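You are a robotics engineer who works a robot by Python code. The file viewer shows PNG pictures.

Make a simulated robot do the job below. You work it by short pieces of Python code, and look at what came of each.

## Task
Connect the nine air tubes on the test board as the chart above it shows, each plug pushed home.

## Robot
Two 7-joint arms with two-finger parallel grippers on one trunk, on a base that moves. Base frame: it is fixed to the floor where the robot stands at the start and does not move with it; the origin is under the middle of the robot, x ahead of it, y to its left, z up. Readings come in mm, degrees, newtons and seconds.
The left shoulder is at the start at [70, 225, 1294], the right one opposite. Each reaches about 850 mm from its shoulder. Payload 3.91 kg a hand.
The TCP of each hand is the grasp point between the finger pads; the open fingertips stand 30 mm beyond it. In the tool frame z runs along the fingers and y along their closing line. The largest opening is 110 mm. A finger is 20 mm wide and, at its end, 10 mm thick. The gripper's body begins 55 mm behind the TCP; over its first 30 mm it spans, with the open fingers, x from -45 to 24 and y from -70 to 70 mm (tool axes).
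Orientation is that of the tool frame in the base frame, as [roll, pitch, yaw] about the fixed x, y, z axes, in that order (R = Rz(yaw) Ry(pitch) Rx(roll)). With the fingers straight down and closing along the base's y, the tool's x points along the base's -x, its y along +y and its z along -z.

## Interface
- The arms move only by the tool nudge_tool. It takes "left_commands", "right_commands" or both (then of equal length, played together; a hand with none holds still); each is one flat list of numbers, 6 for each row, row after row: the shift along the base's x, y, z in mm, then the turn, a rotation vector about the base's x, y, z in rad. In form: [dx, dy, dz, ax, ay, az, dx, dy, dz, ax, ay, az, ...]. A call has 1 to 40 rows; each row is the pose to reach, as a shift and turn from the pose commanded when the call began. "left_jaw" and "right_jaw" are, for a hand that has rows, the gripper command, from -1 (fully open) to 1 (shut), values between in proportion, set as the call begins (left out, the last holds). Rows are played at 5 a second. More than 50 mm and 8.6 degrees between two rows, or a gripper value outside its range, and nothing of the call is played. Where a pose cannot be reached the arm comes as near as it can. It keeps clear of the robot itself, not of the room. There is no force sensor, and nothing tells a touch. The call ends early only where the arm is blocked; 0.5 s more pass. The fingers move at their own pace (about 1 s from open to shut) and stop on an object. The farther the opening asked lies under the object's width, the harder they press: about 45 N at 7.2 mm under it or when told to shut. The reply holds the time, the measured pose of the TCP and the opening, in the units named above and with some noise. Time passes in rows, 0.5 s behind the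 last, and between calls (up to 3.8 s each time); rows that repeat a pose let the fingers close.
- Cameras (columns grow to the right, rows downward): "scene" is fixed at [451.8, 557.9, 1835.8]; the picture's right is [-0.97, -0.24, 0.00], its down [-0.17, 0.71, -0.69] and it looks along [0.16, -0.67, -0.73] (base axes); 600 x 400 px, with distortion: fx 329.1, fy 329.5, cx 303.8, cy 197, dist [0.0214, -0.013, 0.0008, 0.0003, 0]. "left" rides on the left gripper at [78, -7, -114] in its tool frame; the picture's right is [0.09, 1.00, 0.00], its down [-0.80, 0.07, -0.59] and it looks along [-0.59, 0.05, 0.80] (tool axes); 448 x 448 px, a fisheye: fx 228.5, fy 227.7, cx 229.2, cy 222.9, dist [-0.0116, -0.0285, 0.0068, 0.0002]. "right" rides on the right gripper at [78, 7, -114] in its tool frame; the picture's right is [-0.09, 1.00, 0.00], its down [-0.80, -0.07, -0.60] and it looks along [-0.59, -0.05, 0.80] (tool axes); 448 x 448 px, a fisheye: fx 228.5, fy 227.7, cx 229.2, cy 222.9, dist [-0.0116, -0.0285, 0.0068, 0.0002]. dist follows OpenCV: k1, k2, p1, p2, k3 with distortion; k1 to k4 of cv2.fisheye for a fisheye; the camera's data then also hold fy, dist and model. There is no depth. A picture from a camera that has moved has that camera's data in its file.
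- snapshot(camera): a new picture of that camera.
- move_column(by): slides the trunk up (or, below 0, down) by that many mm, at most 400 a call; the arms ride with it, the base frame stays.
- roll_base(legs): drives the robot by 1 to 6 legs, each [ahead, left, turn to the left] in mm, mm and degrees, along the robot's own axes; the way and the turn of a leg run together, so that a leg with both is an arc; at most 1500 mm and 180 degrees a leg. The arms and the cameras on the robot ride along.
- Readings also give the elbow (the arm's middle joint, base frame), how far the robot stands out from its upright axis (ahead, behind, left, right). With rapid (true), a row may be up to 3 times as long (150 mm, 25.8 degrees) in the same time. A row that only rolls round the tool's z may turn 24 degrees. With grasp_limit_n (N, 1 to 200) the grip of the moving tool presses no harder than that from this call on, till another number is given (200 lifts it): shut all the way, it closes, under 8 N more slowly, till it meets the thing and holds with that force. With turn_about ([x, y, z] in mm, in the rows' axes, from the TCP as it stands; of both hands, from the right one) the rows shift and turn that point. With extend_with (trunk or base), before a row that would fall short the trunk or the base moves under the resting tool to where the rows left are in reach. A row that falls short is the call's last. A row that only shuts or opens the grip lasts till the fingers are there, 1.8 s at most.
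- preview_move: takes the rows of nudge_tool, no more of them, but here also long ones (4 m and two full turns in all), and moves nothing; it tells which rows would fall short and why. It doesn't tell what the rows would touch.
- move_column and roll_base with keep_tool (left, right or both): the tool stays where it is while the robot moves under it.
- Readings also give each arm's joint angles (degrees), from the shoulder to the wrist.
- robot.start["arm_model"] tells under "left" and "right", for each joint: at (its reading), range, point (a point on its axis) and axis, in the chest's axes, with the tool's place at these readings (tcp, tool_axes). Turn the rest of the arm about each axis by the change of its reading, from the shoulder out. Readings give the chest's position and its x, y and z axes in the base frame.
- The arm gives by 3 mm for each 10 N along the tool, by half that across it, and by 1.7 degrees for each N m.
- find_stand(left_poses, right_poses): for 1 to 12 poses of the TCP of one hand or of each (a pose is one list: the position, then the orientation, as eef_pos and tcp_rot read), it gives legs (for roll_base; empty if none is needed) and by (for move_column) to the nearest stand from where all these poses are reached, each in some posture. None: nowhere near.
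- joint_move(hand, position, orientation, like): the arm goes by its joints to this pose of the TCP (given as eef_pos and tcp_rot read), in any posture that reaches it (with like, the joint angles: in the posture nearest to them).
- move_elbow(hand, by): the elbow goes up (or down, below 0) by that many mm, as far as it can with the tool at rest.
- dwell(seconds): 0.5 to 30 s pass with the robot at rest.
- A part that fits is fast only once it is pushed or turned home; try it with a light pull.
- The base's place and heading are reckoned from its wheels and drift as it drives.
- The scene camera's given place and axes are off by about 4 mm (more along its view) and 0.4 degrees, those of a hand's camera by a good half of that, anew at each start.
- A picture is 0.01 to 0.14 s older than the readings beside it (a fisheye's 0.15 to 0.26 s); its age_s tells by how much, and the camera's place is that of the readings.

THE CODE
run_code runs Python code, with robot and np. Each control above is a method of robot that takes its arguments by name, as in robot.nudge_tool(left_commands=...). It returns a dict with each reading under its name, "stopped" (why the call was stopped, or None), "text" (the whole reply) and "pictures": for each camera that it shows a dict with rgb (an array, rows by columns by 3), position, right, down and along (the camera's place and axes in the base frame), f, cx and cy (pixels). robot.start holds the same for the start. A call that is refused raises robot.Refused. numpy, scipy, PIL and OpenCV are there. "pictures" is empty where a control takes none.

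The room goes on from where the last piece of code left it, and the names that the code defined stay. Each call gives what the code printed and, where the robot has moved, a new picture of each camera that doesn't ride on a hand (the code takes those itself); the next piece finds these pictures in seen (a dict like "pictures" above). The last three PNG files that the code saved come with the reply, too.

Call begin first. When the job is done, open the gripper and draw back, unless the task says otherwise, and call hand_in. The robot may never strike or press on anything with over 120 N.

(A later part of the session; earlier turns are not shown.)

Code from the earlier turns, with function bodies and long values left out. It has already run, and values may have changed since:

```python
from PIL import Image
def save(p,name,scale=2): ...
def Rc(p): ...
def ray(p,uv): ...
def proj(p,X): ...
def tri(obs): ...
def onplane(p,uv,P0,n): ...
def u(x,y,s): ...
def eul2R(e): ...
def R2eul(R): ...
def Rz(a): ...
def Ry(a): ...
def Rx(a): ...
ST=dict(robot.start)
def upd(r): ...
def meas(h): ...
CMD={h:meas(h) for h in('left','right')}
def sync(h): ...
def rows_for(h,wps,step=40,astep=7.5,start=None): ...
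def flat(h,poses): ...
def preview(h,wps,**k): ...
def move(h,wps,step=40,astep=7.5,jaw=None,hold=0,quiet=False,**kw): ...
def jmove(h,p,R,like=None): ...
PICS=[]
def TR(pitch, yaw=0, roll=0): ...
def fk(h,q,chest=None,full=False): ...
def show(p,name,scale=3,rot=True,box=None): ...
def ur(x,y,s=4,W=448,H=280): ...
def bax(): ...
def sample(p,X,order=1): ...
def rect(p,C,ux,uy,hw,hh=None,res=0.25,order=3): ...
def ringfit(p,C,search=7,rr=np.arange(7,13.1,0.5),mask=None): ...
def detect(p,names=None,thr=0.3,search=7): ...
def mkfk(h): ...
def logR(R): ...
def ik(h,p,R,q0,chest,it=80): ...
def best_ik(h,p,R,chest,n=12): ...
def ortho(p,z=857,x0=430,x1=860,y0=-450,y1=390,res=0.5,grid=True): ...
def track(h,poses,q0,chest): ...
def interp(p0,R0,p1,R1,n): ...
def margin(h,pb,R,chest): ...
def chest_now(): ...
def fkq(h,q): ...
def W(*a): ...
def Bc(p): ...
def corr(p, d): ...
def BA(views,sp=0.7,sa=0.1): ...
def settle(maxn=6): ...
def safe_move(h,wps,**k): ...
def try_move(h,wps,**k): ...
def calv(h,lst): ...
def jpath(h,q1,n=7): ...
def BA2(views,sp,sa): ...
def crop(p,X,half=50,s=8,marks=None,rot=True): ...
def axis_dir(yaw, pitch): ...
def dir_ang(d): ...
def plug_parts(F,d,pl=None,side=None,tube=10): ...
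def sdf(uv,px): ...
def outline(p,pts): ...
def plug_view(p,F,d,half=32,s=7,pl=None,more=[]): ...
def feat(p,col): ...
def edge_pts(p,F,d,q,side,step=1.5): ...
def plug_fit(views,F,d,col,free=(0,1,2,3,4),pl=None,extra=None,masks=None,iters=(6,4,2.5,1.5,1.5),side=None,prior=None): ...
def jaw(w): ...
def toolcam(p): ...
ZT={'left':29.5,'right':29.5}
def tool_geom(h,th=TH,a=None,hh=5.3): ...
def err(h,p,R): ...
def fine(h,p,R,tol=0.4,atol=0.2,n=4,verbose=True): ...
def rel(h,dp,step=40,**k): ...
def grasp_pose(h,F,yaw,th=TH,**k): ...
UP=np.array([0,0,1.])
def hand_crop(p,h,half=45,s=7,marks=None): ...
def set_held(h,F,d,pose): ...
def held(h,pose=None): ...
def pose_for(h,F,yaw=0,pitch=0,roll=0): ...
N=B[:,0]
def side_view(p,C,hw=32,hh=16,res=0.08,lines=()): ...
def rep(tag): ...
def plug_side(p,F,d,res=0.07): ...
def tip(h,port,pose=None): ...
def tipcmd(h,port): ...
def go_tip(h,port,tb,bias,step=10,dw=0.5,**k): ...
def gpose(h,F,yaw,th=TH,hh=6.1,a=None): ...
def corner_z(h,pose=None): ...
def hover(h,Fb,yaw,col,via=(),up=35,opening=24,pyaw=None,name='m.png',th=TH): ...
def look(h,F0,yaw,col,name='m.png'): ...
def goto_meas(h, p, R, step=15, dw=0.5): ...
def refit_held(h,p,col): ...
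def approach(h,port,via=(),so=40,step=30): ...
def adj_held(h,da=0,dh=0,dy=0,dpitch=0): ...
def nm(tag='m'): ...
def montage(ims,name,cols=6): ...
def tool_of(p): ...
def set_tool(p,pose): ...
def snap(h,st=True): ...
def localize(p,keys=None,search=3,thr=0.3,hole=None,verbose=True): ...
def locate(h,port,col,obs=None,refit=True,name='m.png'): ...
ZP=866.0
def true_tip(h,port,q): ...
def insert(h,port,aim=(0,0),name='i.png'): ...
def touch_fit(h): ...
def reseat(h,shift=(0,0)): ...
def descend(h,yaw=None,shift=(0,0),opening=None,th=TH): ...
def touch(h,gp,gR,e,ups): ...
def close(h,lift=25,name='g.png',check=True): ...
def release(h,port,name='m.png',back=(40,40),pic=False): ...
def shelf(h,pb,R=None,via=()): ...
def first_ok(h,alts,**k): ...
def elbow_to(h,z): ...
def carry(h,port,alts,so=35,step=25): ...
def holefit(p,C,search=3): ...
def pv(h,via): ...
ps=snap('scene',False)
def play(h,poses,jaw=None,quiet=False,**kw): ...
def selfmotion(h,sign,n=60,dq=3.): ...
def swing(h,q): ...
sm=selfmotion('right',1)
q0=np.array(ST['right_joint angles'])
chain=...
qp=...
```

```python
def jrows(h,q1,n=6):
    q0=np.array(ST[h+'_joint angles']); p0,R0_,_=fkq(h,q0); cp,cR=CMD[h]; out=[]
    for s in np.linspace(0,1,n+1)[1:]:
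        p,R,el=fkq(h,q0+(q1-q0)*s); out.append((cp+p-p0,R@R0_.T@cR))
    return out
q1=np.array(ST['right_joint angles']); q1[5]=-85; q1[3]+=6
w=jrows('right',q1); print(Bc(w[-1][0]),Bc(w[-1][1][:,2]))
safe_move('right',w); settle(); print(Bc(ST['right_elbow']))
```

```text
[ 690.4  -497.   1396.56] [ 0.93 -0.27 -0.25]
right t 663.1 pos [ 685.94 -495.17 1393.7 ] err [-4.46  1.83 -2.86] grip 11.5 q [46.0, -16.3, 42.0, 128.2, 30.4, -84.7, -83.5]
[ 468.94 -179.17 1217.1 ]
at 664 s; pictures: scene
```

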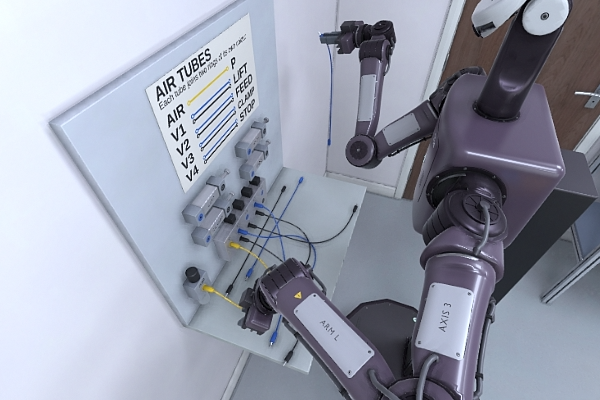

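```python
chain=[np.array(x,float) for x in ([26,12,10,132,10,-78,-30],[17,42,-12,134,-5,-70,25],[40,76,-38,136,-25,-40,75],[78,98,-61,128,-40,-3,104])]
qp=np.array(ST['right_joint angles'])
for qq in chain:
    for s in (.5,1):
        p,R,el=fkq('right',qp+(qq-qp)*s); print(Bc(p).round(),Bc(R[:,2]),Bc(el).round()); assert Bc(p)[0]<765 and p[2]>1320
    qp=qq
for qq in chain:
    p,R,el=fkq('right',qq); jmove('right',p,R,like=qq)
upd(robot.dwell(seconds=5)); print(Bc(held('right')[0]),dir_ang(held('right')[1]),ST['chest position'],ST['right_grip_width'])
ps=snap('scene',False); Image.fromarray(ps['rgb']).crop((160,40,420,340)).resize((780,900),Image.BICUBIC).save(nm('s'))
```

```text
[ 692. -468. 1456.] [ 0.92 -0.35 -0.17] [ 442. -245. 1176.]
[ 720. -384. 1457.] [ 0.94 -0.3  -0.14] [ 397. -313. 1154.]
[ 733. -323. 1437.] [ 0.96 -0.24 -0.11] [ 367. -383. 1167.]
[ 735. -268. 1366.] [ 0.97 -0.14 -0.2 ] [ 334. -445. 1199.]
[ 732. -207. 1376.] [ 0.99  0.11 -0.11] [ 343. -500. 1276.]
[ 714. -211. 1330.] [ 0.93  0.25 -0.26] [ 316. -535. 1355.]
[ 718. -260. 1349.] [ 0.89  0.3  -0.35] [ 282. -545. 1404.]
[ 697. -335. 1371.] [ 0.85  0.3  -0.44] [ 227. -545. 1424.]
Traceback (most recent call last):
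  File "code90", line 9, in <module>
    p,R,el=fkq('right',qq); jmove('right',p,R,like=qq)
                            ~~~~~^^^^^^^^^^^^^^^^^^^^^
  File "code3", line 51, in jmove
    r=upd(robot.joint_move(**a)); CMD[h]=(np.array(p,float),R)
          ~~~~~~~~~~~~~~~~^^^^^
Refused: it found no way there; nothing moved
at 668 s; pictures: scene
```

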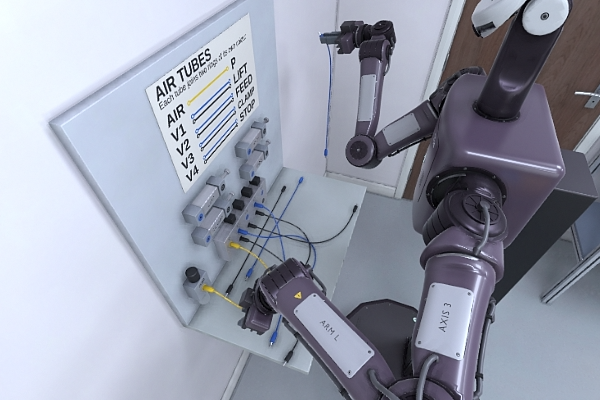

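```python
def herd(h,qq,n=6):
    w=jrows(h,np.array(qq,float),n)
    for p,R in w: assert Bc(p)[0]<765 and p[2]>1320, Bc(p)
    safe_move(h,w); settle(); print('  elbow',Bc(ST[h+'_elbow']))
q1=np.array(ST['right_joint angles']); q1+=[-15,35,-15,0,0,0,35]
print([Bc(p).round() for p,R in jrows('right',q1,3)])
herd('right',q1)
```

```text
[array([ 670., -530., 1421.]), array([ 655., -548., 1447.]), array([ 648., -554., 1470.])]
right t 673.1 pos [ 645.02 -550.45 1467.  ] err [-2.59  3.38 -3.18] grip 11.5 q [30.9, 21.0, 24.1, 127.6, 39.3, -85.0, -53.9]
  elbow [ 408.13 -364.83 1179.4 ]
at 674 s; pictures: scene
```

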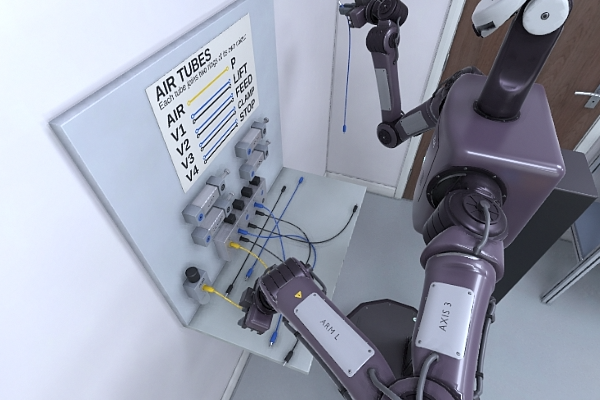

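```python
herd('right',[22,50,-5,134,5,-68,20],8)
herd('right',[42,80,-38,135,-25,-38,75],8)
herd('right',[78,98,-61,128,-40,-3,104],8)
upd(robot.dwell(seconds=5)); print(Bc(held('right')[0]),dir_ang(held('right')[1]),ST['chest position'],ST['right_grip_width'])
ps=snap('scene',False); Image.fromarray(ps['rgb']).crop((160,40,420,340)).resize((780,900),Image.BICUBIC).save(nm('s'))
```

```text
right t 680.3 pos [ 724.62 -342.32 1476.3 ] err [-4.46  0.82 -3.17] grip 11.5 q [24.2, 16.4, -4.6, 133.5, 34.4, -63.7, -38.5]
  elbow [ 385.16 -330.1  1152.4 ]
right t 685.0 pos [ 725.85 -235.5  1344.2 ] err [-2.3   1.99 -1.52] grip 11.5 q [19.7, -0.2, 21.6, 131.4, -74.8, -59.1, 31.4]
  elbow [ 370.26 -254.8  1133.7 ]
right t 690.0 pos [ 700.36 -335.22 1368.2 ] err [-2.    0.58 -2.34] grip 11.5 q [12.5, 63.7, 23.2, 125.2, -70.4, -13.3, 93.5]
  elbow [ 292.21 -519.91 1289.7 ]
[ 732.45 -324.09 1363.48] (np.float64(20.066660397939405), np.float64(35.6861476211053)) [181.9, -42.7, 1407.4] 11.5
at 696 s; pictures: scene, s39.png
```

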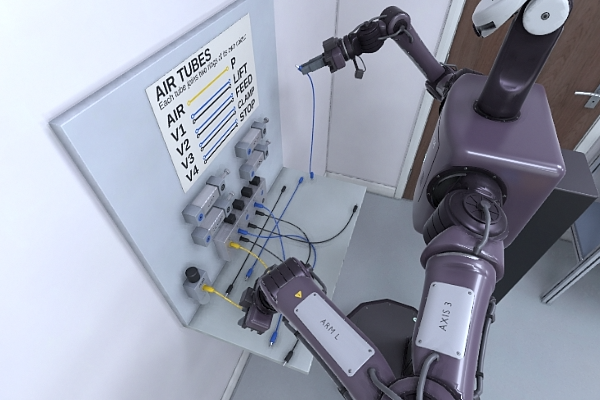

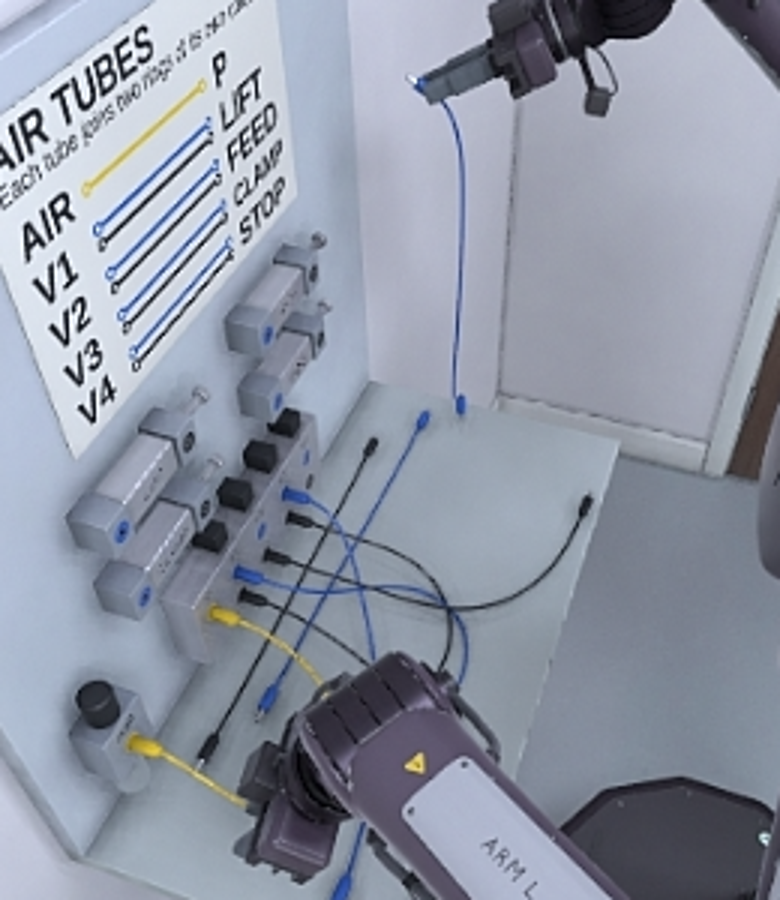

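```python
first_ok('right',[pv('right',[(660,-250,1365,55,35),(595,-215,1360,72,35)]),pv('right',[(680,-250,1365,55,35),(620,-215,1360,75,35)])],step=15,astep=4)
upd(robot.dwell(seconds=5))
ps=snap('scene',False); im1=np.array(Image.fromarray(ps['rgb']).crop((180,40,420,340)).resize((600,750),Image.BICUBIC))
first_ok('right',[pv('right',[(600,-195,1320,70,32),(610,-150,1270,62,25),(650,-80,1160,40,10)])],step=15,astep=4)
upd(robot.dwell(seconds=1))
ps=snap('scene',False); im2=np.array(Image.fromarray(ps['rgb']).crop((180,40,420,340)).resize((600,750),Image.BICUBIC))
montage([im1,im2],'s.png',2); show(snap('right',False),nm('r'),box=(0,0,448,280),scale=3)
```

```text
right t 703.3 pos [ 579.96 -247.36 1362.5 ] err [-4.22  0.95 -2.45] grip 11.5 q [-0.7, 70.0, 33.6, 126.1, -71.6, 38.1, 68.7]
right t 712.9 pos [ 625.49  -97.25 1178.  ] err [-1.79  1.81 -1.28] grip 11.5 q [52.8, 49.6, -52.0, 130.0, -74.3, -30.9, 110.2]
at 714 s; pictures: scene, s40.png, r41.png
```

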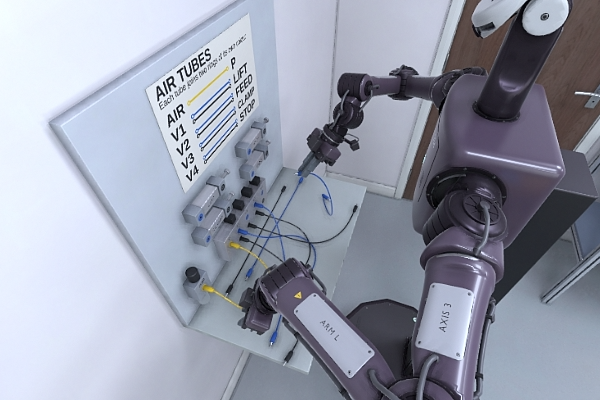

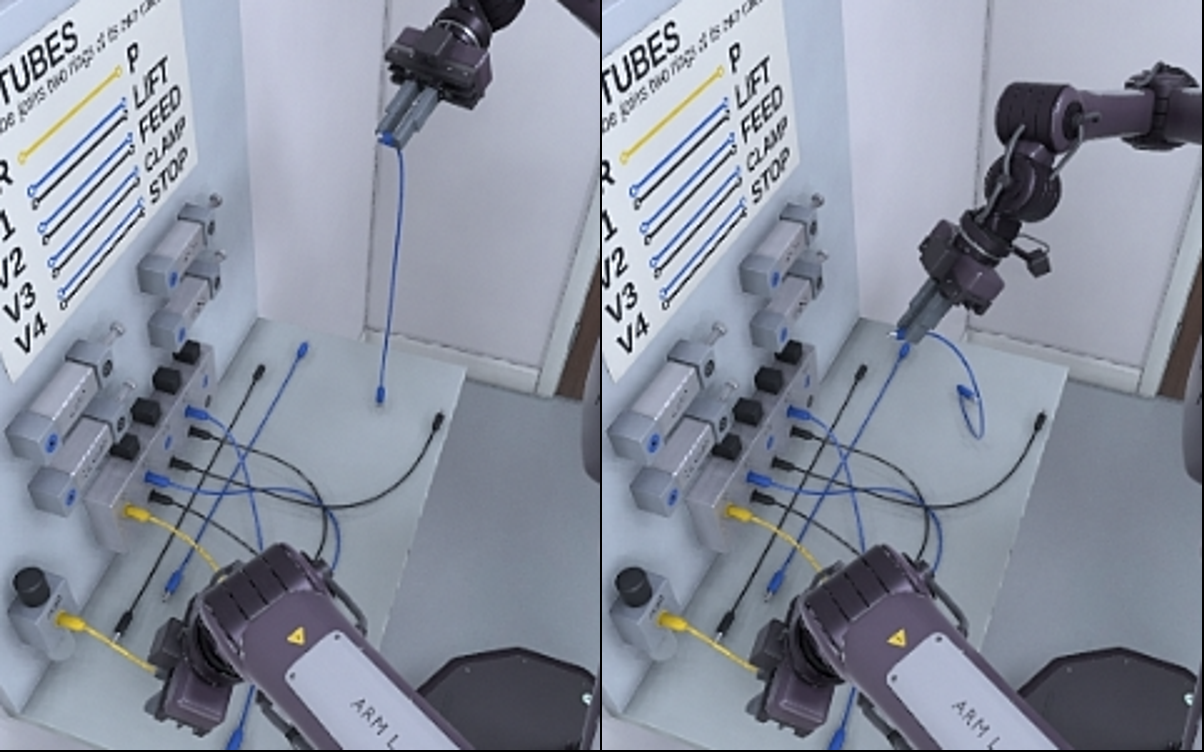

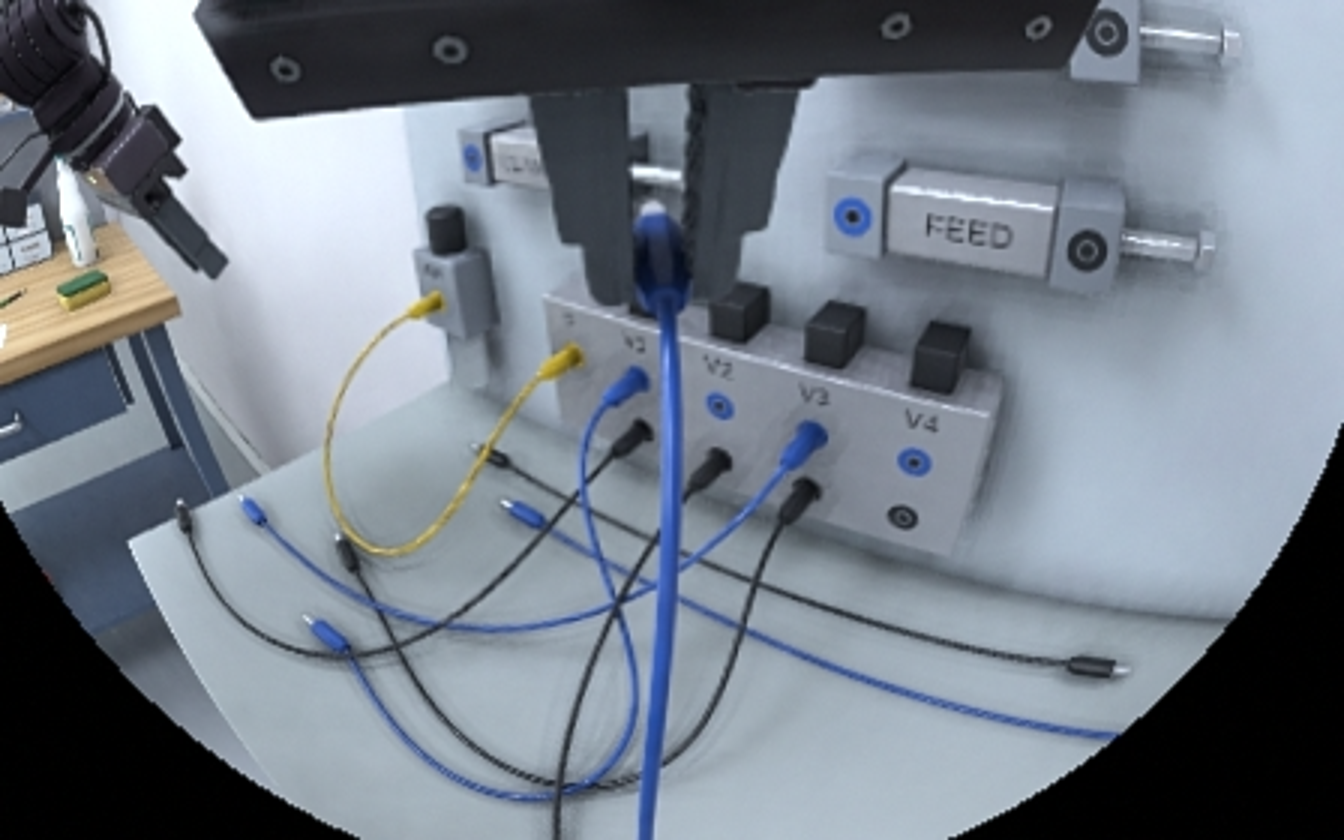

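```python
carry('right','V2b',[[(720,-20,1070,15,0),(762,0,1020,0,0)]],so=32)
p=locate('right','V2b','b')
if insert('right','V2b'):
    release('right','V2b')
    first_ok('right',[[(W(690,-120,1080),TR(28,10)),(W(650,-200,1070),TR(15,10))]],quiet=True)
    p=snap('right'); ortho(p,z=ZP,res=0.6).save(nm('o')); print(ST['right_joint angles'])
```

```text
right t 716.7 pos [ 741.63    1.9  1007.9 ] err [-2.43  1.48 -1.44] grip 11.5 q [65.6, 9.8, -86.6, 74.1, -63.1, -46.4, 140.5]
axial refit 0.2 a 21.0
loc right ['V4b', 'V4k', 'V2b'] shift [-0.53 -0.44 -0.1 ] [ 0.01 -0.02  0.01] res 0.05
OFF [-0.38  0.66 -0.19] tip [-21.48   1.77  -1.34] [-0.1 -0.1]
 fix ['V4b', 'V4k', 'V2b'] [-16.39  -0.03  -0.39] [-1.7   1.09 -1.54]
 fix ['V4b', 'V4k', 'V2b'] [-12.76  -0.69   0.24] [-0.46  0.39 -1.3 ]
 fix ['V4b', 'V4k', 'V2b'] [-10.38   0.5    0.26] [-0.46  1.24 -1.16]
enter 0 [(-2.2, 1.1, 0.9), (-0.6, -0.9, 0.4), (1.1, -0.7, 0.2), (3.6, -1.2, 1.2), (4.7, 0.3, 1.6)]
push [ 8.1  7.7 11.6 12.7 12.7] at [12.7  -0.05 -0.07] grip 11.5
pull [12.89 -1.36  0.51]
camera at home [12.28 -0.24 -0.13] ['V4b', 'V4k']
GOOD
[71.3, 50.7, -84.0, 110.7, -74.9, -25.0, 134.7]
at 741 s; pictures: scene, m42.png, i43.png, o44.png
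```

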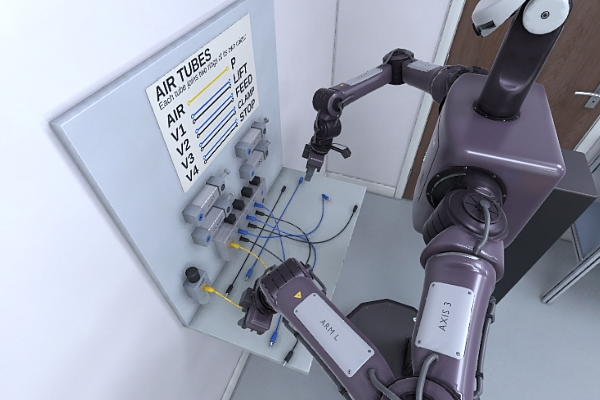

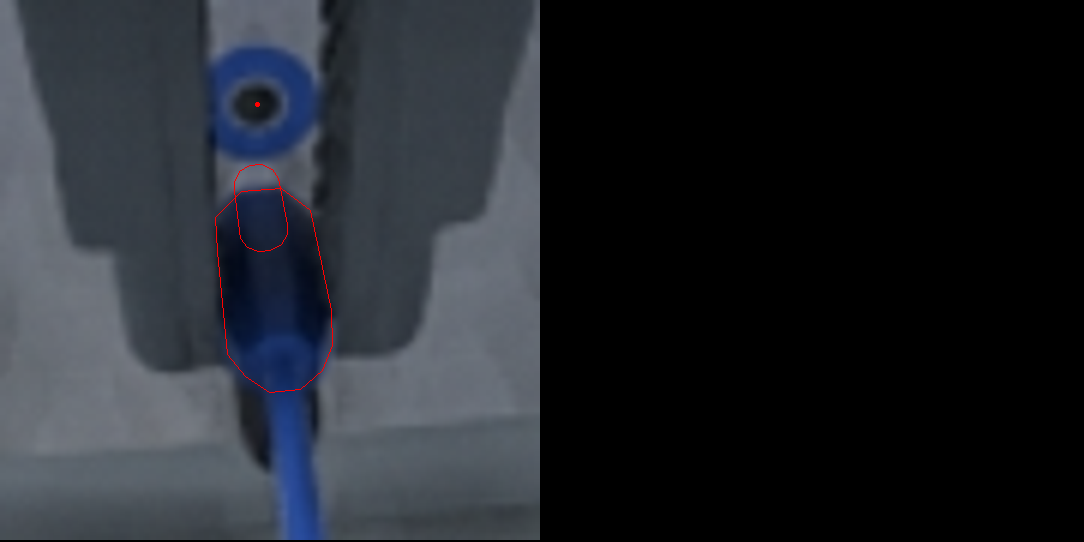

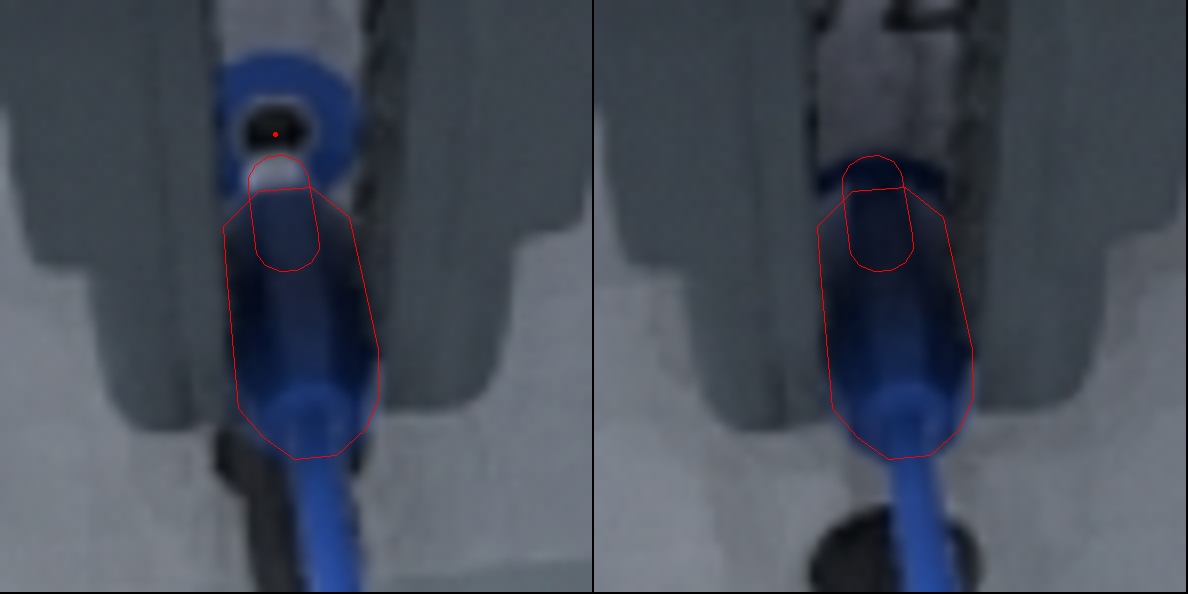

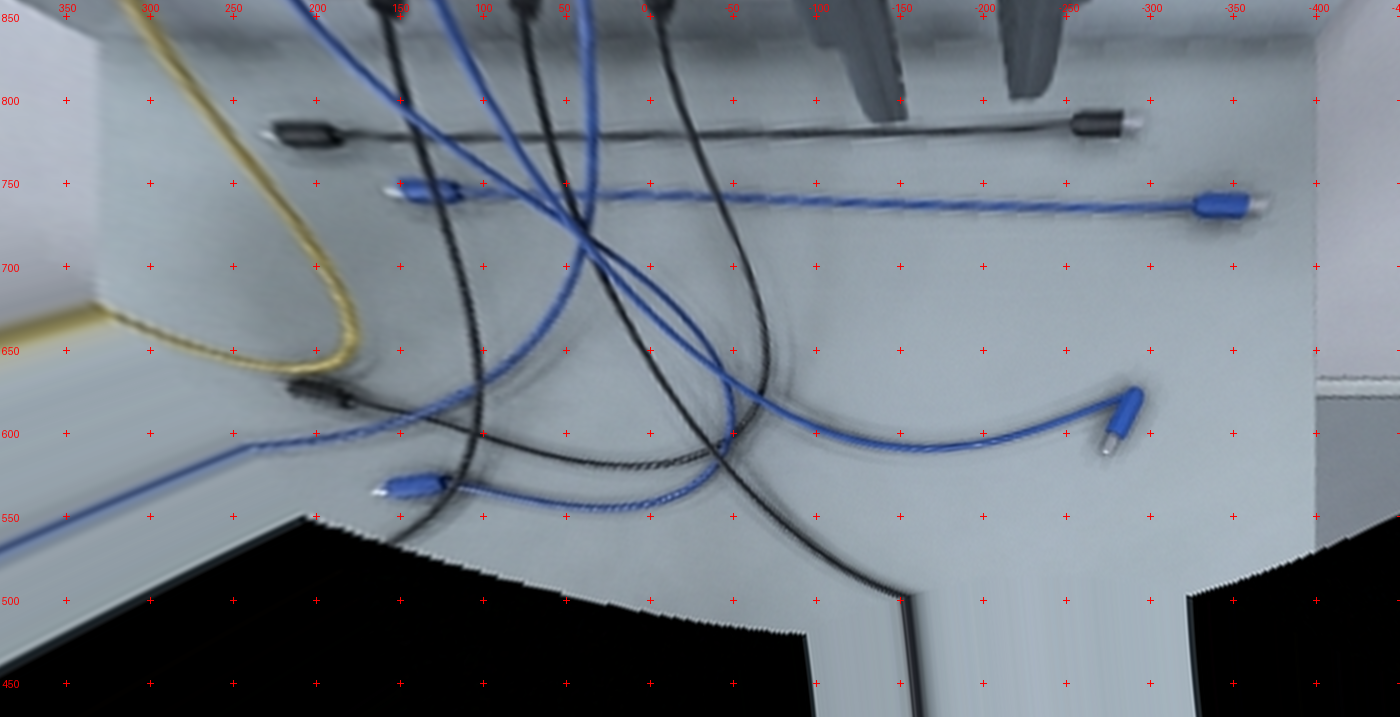

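```python
ims=[]; Xp=W(608,-285,ZP)
for pb,R in [((600,-270,960),TR(20,0)),((610,-290,940),TR(28,-40))]:
    first_ok('right',[[(W(pb),R)]],quiet=True,jaw=-1); p=snap('right'); ims.append(crop(p,Xp,50,8))
montage(ims,'k.png',2); print(ST['right_joint angles'])
```

```text
[46.6, 52.9, -82.8, 105.1, -61.1, -59.3, 169.2]
at 746 s; pictures: scene, k45.png
```

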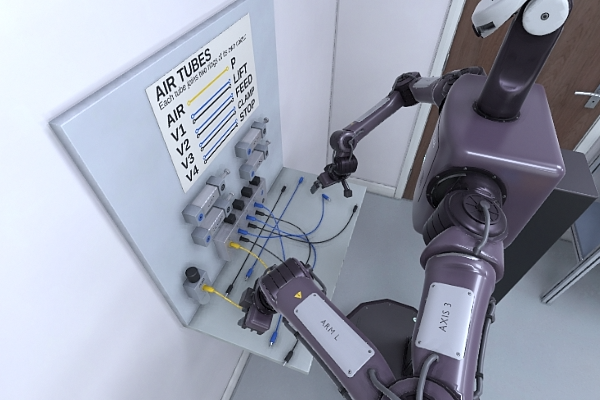

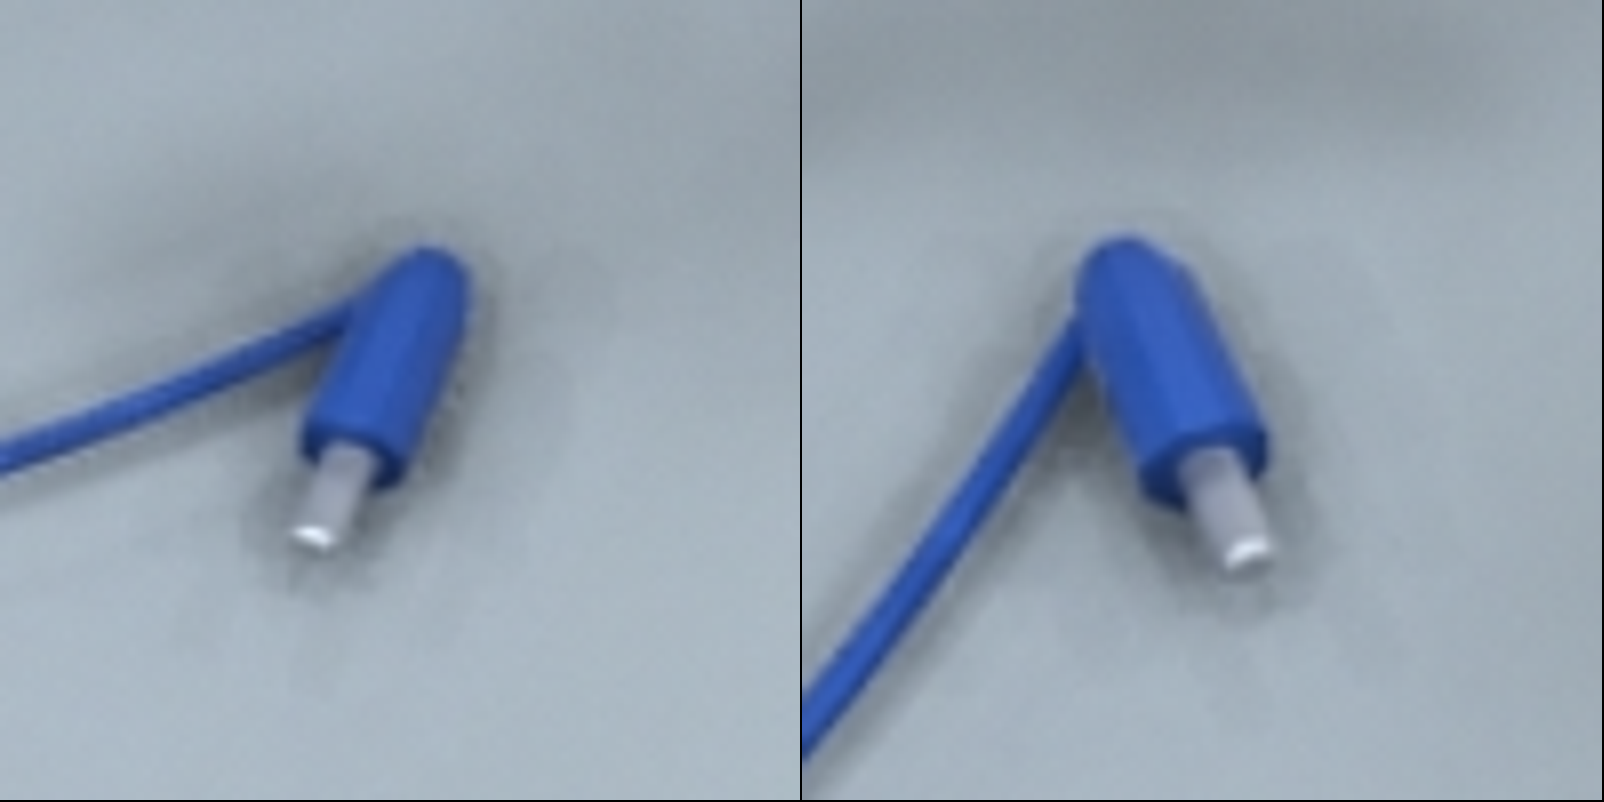

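```python
F,d,y,e,q=plug_fit(PICS[-2:],W(596,-280,ZP),axis_dir(157,0),'b',free=(0,1,3),iters=(8,6,4,2.5,1.5)); print(y,e)
psi=y[3]; Rv=TR(0,psi-180); pc=F-2*d; pc[2]=860+29.5
first_ok('right',[[(pc+45*UP,Rv)]],jaw=jaw(20))
p=snap('right'); F,d,y,e,q=plug_fit([p],F,d,'b',free=(0,1,3),iters=(4,2.5,1.5)); print(y,e)
Image.fromarray(plug_view(p,F,d,55,7)).save(nm())
```

```text
[ 600.63 -279.2   866.    153.21    0.  ] 0.13438536196351797
right t 748.3 pos [ 600.48 -280.86  933.7 ] err [-1.94 -0.76 -0.8 ] grip 20.6 q [48.0, 52.6, -74.5, 94.3, -71.3, -25.6, 150.4]
[ 601.74 -279.49  866.    153.79    0.  ] 0.11793223654424237
at 749 s; pictures: scene, m46.png
```

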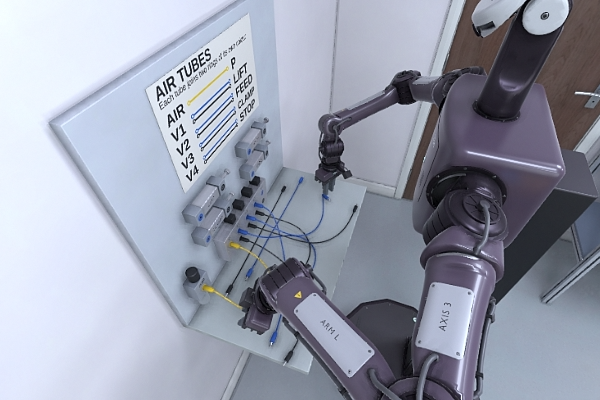

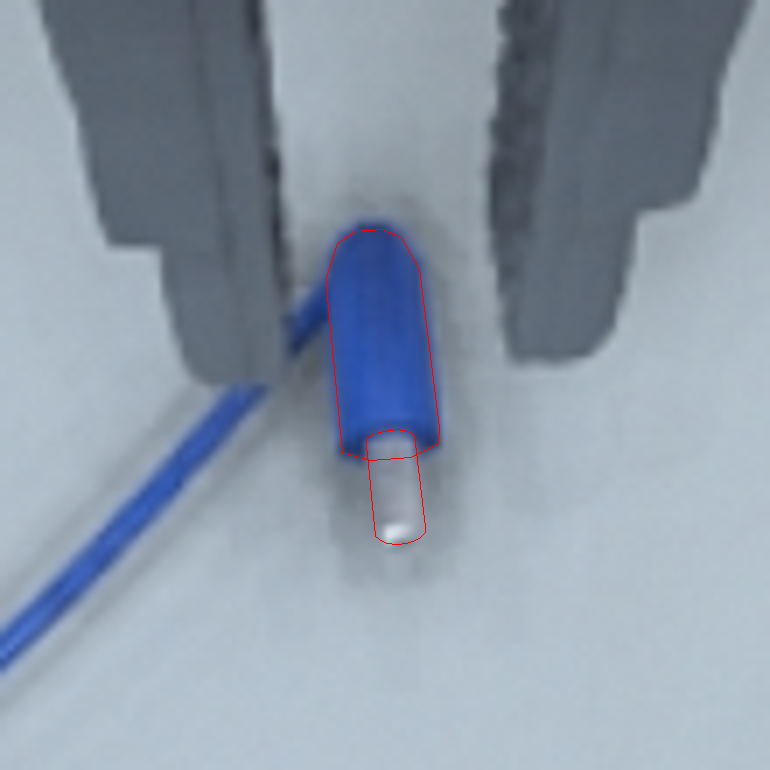

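```python
psi=y[3]; Rv=TR(0,psi-180); pc=F+3.5*d-Rv[:,1]*2; pc[2]=860.3+29.5+2.5
goto_meas('right',pc+15*UP,Rv); print(goto_meas('right',pc,Rv,step=6))
move('right',[CMD['right']],jaw=jaw(7),hold=4); w=ST['right_grip_width']; p1=snap('right',False)
assert 10<w<13
rel('right',12*UP,step=6,quiet=True)
cp,cR=CMD['right']; e=cp-(pc+12*UP)
tgt=W(552,-325,pc[2]); R2=TR(0,88)
safe_move('right',[(W(585,-315,pc[2]+12)+e,TR(0,35)),(tgt+12*UP+e,R2)],step=10)
settle(); print(goto_meas('right',tgt+0.5*UP,R2,step=5))
move('right',[CMD['right']],jaw=jaw(24),hold=4,quiet=True); rel('right',60*UP,step=15,quiet=True)
p2=snap('right'); montage([hand_crop(p1,'right',50,7),crop(p2,W(552,-310,ZP),70,5)],'k.png',2)
```

```text
[ 0.1  -0.72  1.6 ]
right t 753.7 pos [ 597.49 -279.38  893.7 ] err [-1.95  0.5   0.2 ] grip 11.7 q [45.0, 50.0, -76.2, 88.7, -65.3, -26.7, 145.2]
right t 758.3 pos [ 552.88 -324.31  904.  ] err [-0.84  0.84 -1.5 ] grip 11.7 q [55.1, 62.0, -93.9, 99.4, -56.8, -20.7, 33.4]
[-0.77 -0.71  0.8 ]
at 766 s; pictures: scene, k47.png
```

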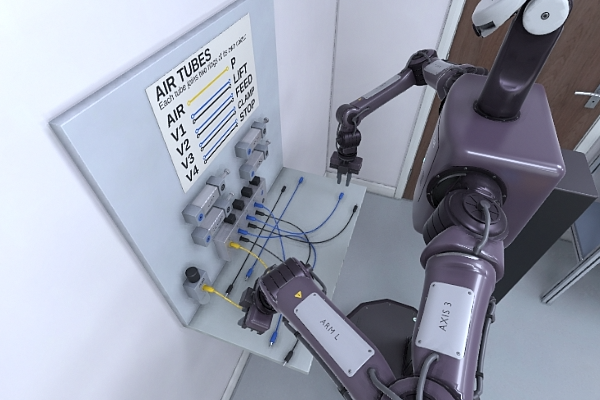

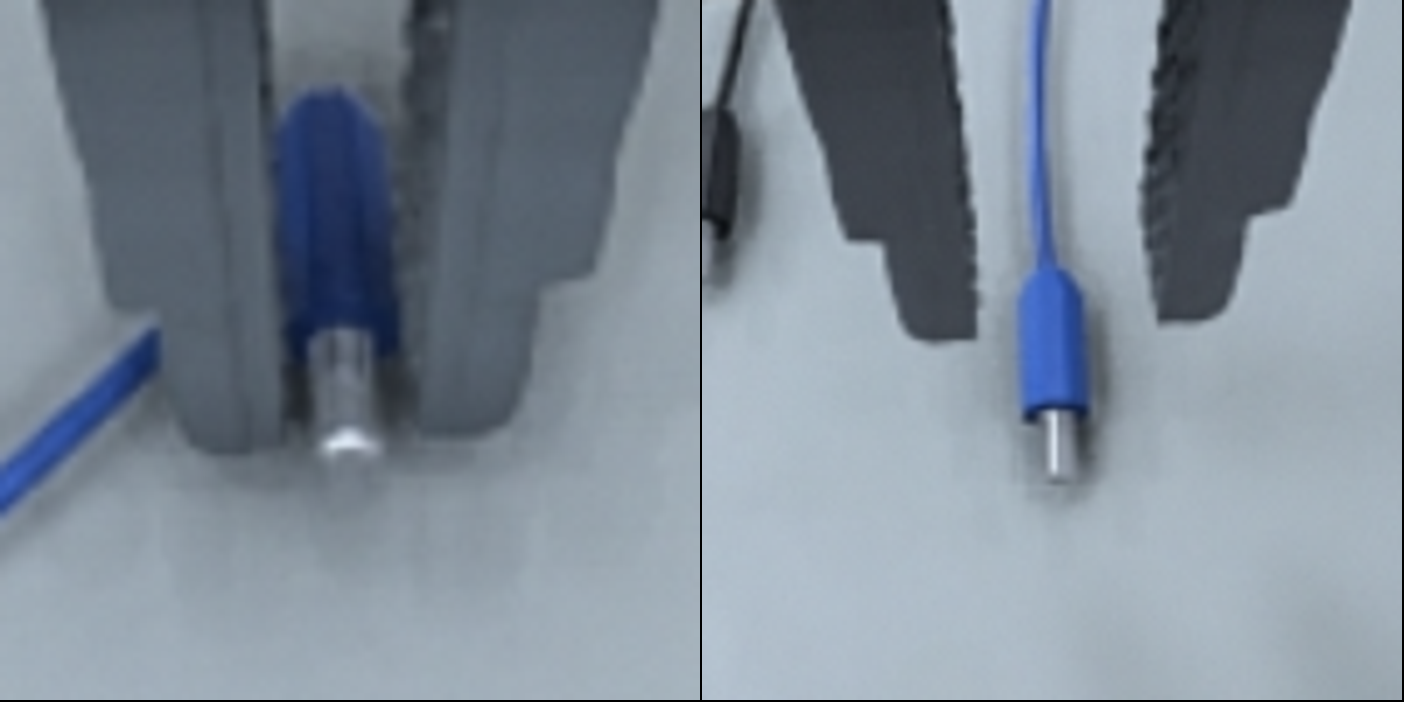

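```python
Rr=TR(28,0)
def corner_pose(h,xb,yb,z,R): return W(xb,yb,z)-R@[10,0,ZT[h]]
first_ok('right',[[(W(620,-310,1000),TR(20,30)),(corner_pose('right',760,-265,925,Rr),Rr)]],jaw=jaw(6))
p=snap('right'); F,d,y,e,q=plug_fit([p],W(786,-283,ZP),axis_dir(-89,0),'k',free=(0,1,3),iters=(8,6,4,2.5,1.5)); print(y,e)
im1=plug_view(p,F,d,60,5)
xk,yk=y[0],y[1]+18
goto_meas('right',corner_pose('right',xk+17,yk,890,Rr),Rr); goto_meas('right',corner_pose('right',xk+17,yk,875,Rr),Rr)
print(goto_meas('right',corner_pose('right',xk+17,yk,863,Rr),Rr,step=5))
im2=hand_crop(snap('right',False),'right',60,5)
rel('right',-(xk+17-772)*N,step=4); rel('right',10*N+3*UP,step=5,quiet=True); rel('right',25*UP,quiet=True); rel('right',-30*N+40*UP,quiet=True)
p=snap('right'); F,d,y,e,q=plug_fit([p],W(763,-283,ZP),axis_dir(-92,0),'k',free=(0,1,3),iters=(8,6,4,2.5,1.5)); print(y,e)
montage([im1,im2,plug_view(p,F,d,60,5)],'k.png',3)
```

```text
right t 769.0 pos [ 754.21 -265.39  954.  ] err [-0.77 -0.39 -1.74] grip 5.1 q [54.4, 48.4, -80.8, 86.2, -40.6, -33.8, 107.9]
[ 786.89 -282.26  866.    -89.9     0.  ] 0.12111116449561243
[-1.63  0.24  1.86]
right t 777.4 pos [ 764.99 -263.66  896.3 ] err [-2.87  1.24 -0.37] grip 5.1 q [50.8, 41.9, -83.5, 74.3, -31.4, -30.6, 101.4]
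[ 760.42 -280.61  866.    -96.64    0.  ] 0.1178035125172437
at 782 s; pictures: scene, k48.png
```

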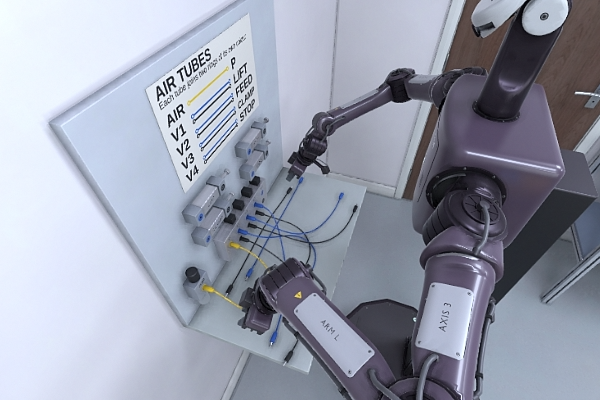

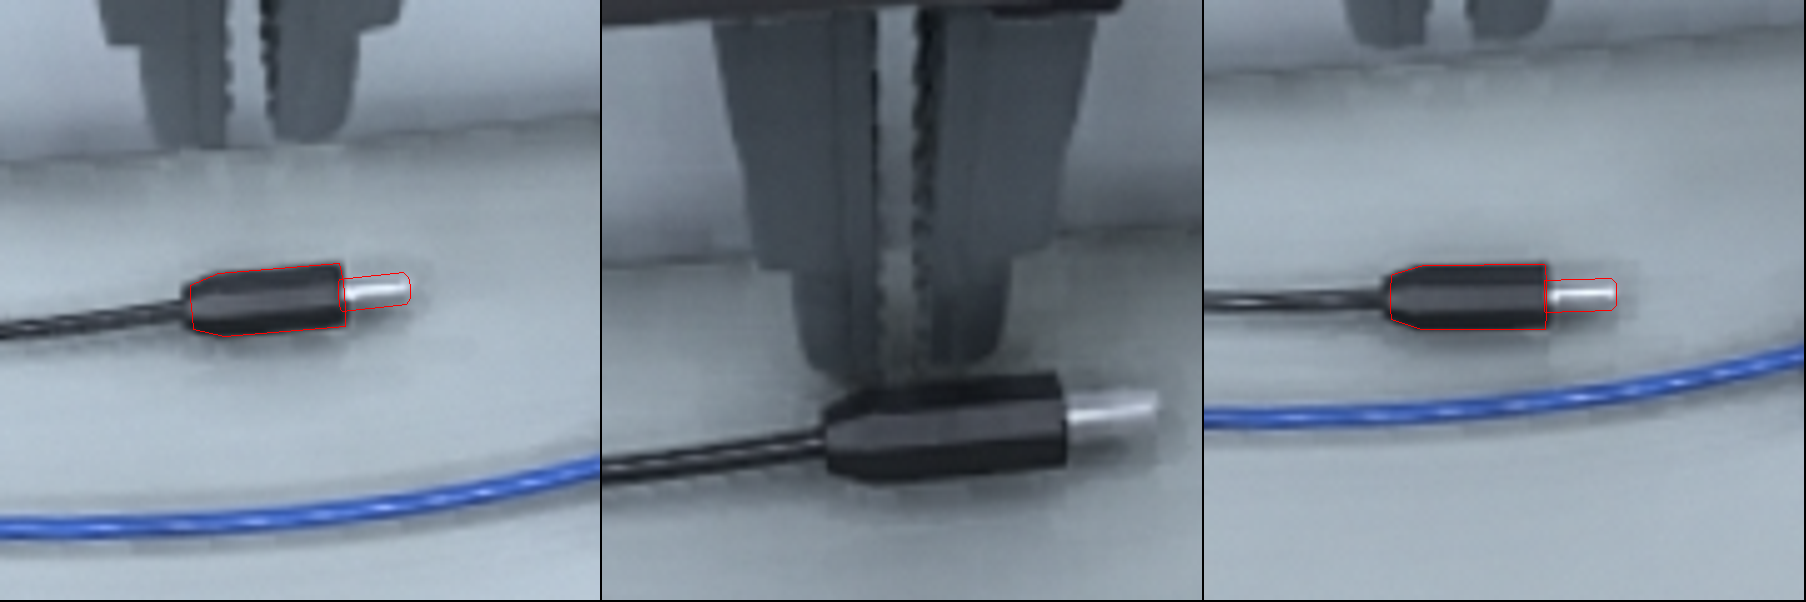

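```python
safe_move('right',[(W(680,-320,980),TR(30,0))],quiet=True)
elbow_to('right',1150)
gp,gR=gpose('right',W(760.4,-280.6,ZP),-80)
p=hover('right',(760.4,-280.6),-80,'k',via=[(gp+45*UP-70*N,gR)],up=28,pyaw=-96)
print(Bc(meas('right')[0]-190*meas('right')[1][:,2]))
Image.fromarray(snap('scene',False)['rgb']).crop((200,100,400,260)).resize((1000,800),Image.BICUBIC).save(nm('s'))
```

```text
elbow None [-4.9, 30.8, -1.1, 104.1, -46.3, -55.3, 60.3] [ 244.06 -400.89 1150.4 ]
right t 788.5 pos [ 753.82 -255.77  917.8 ] err [-2.12 -0.46 -0.84] grip 24.2 q [29.3, 12.0, -37.6, 61.3, 10.4, -88.3, 97.3]
plug [ 761.17 -282.49  866.    -94.9     0.  ] 0.24
[ 739.58 -167.3  1085.66]
at 790 s; pictures: scene, m49.png, s50.png
```

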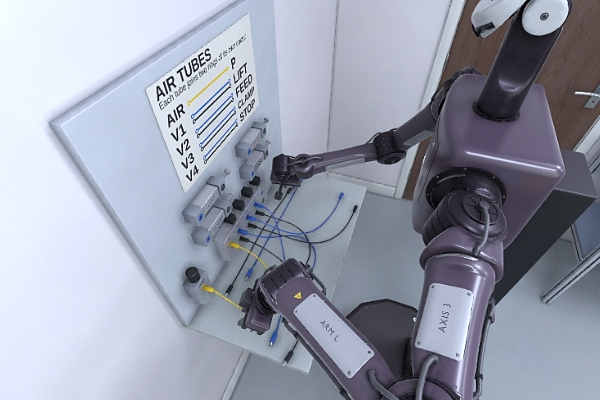

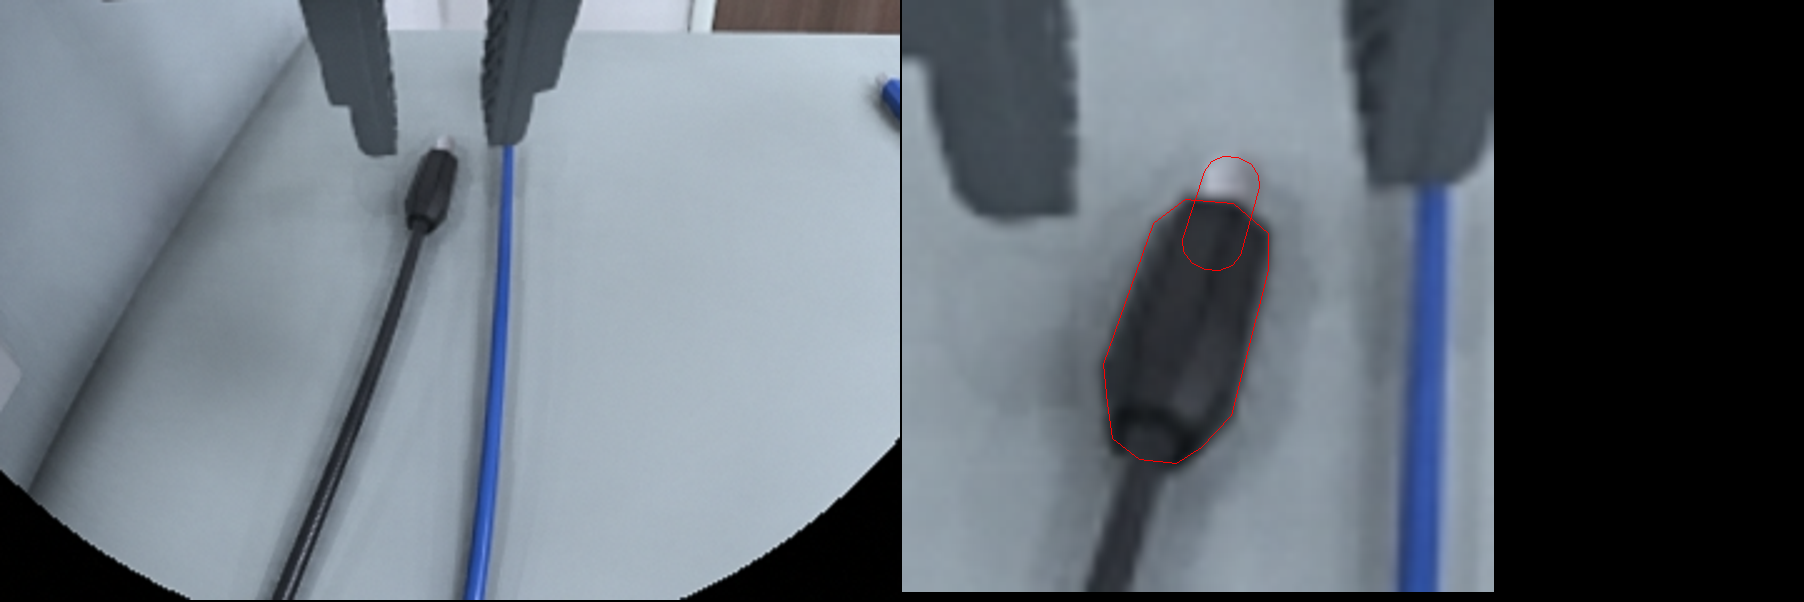

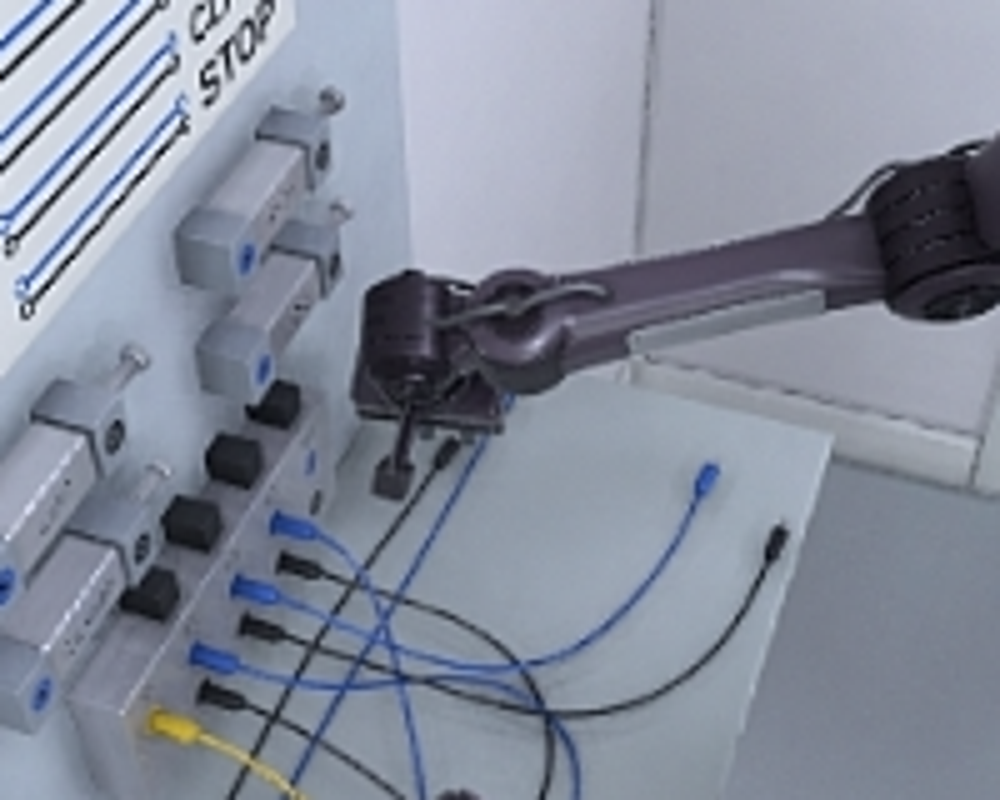

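```python
if descend('right',yaw=-86,shift=(2.5,0),opening=23):
    close('right')
    w=pv('right',[(755,-420,905,-88),(745,-570,950,-80),(730,-580,1000,-20),(720,-540,1050,40)])
    print(preview('right',w))
```

```text
corner z [861.69 860.39 860.29] xy err [-0.65  0.5 ]
plug [ 760.93 -280.72  866.77  -95.13    0.  ] in tool: a 22.0 y -3.4 fit 0.12
grip 11.4 11.4
axial refit 2.4 a 24.4
every row is in reach
at 802 s; pictures: scene, g51.png
```

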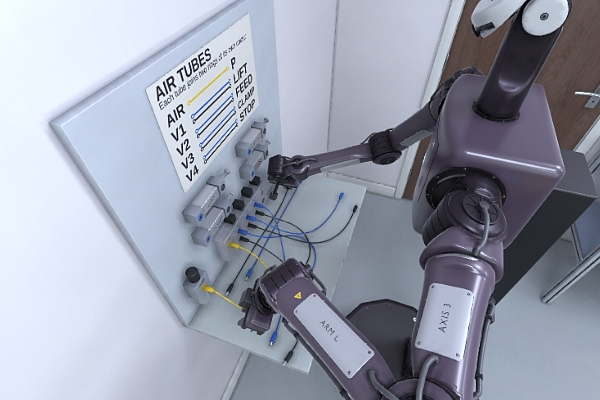

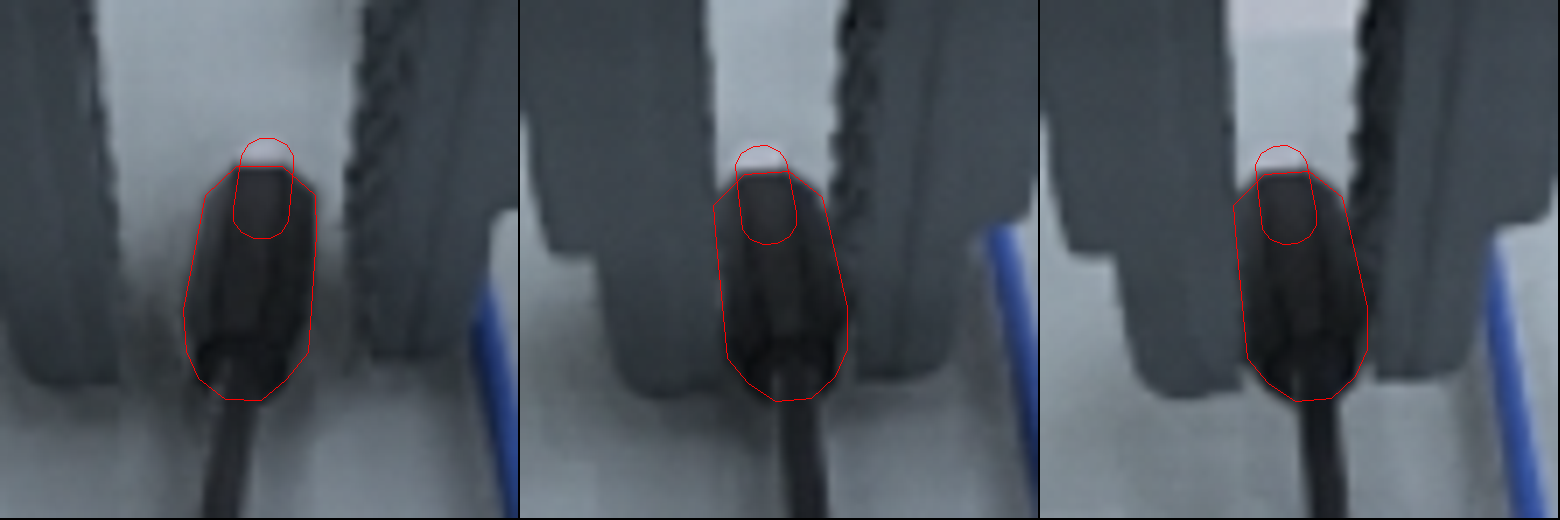

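```python
import inspect
w=pv('right',[(755,-420,905,-88),(745,-570,950,-80),(730,-580,1000,-20),(720,-540,1050,40)])
safe_move('right',w,step=30,astep=6.5)
print(ST['right_joint angles'],Bc(ST['right_elbow']),ST['right_grip_width'])
for alt in ([(725,-450,1200,40,20),(732,-380,1363,30,35)],[(732,-380,1363,30,35)]):
    print(preview('right',pv('right',alt))[:300])
```

```text
right t 809.8 pos [ 696.19 -558.82 1072.4 ] err [-1.09  0.24 -1.7 ] grip 11.4 q [30.7, 59.0, -6.0, 54.2, -84.0, -11.3, 20.8]
[30.7, 59.0, -6.0, 54.2, -84.0, -11.3, 20.8] [ 343.65 -503.2  1285.8 ] 11.4
every row is in reach
every row is in reach
at 810 s; pictures: scene
```

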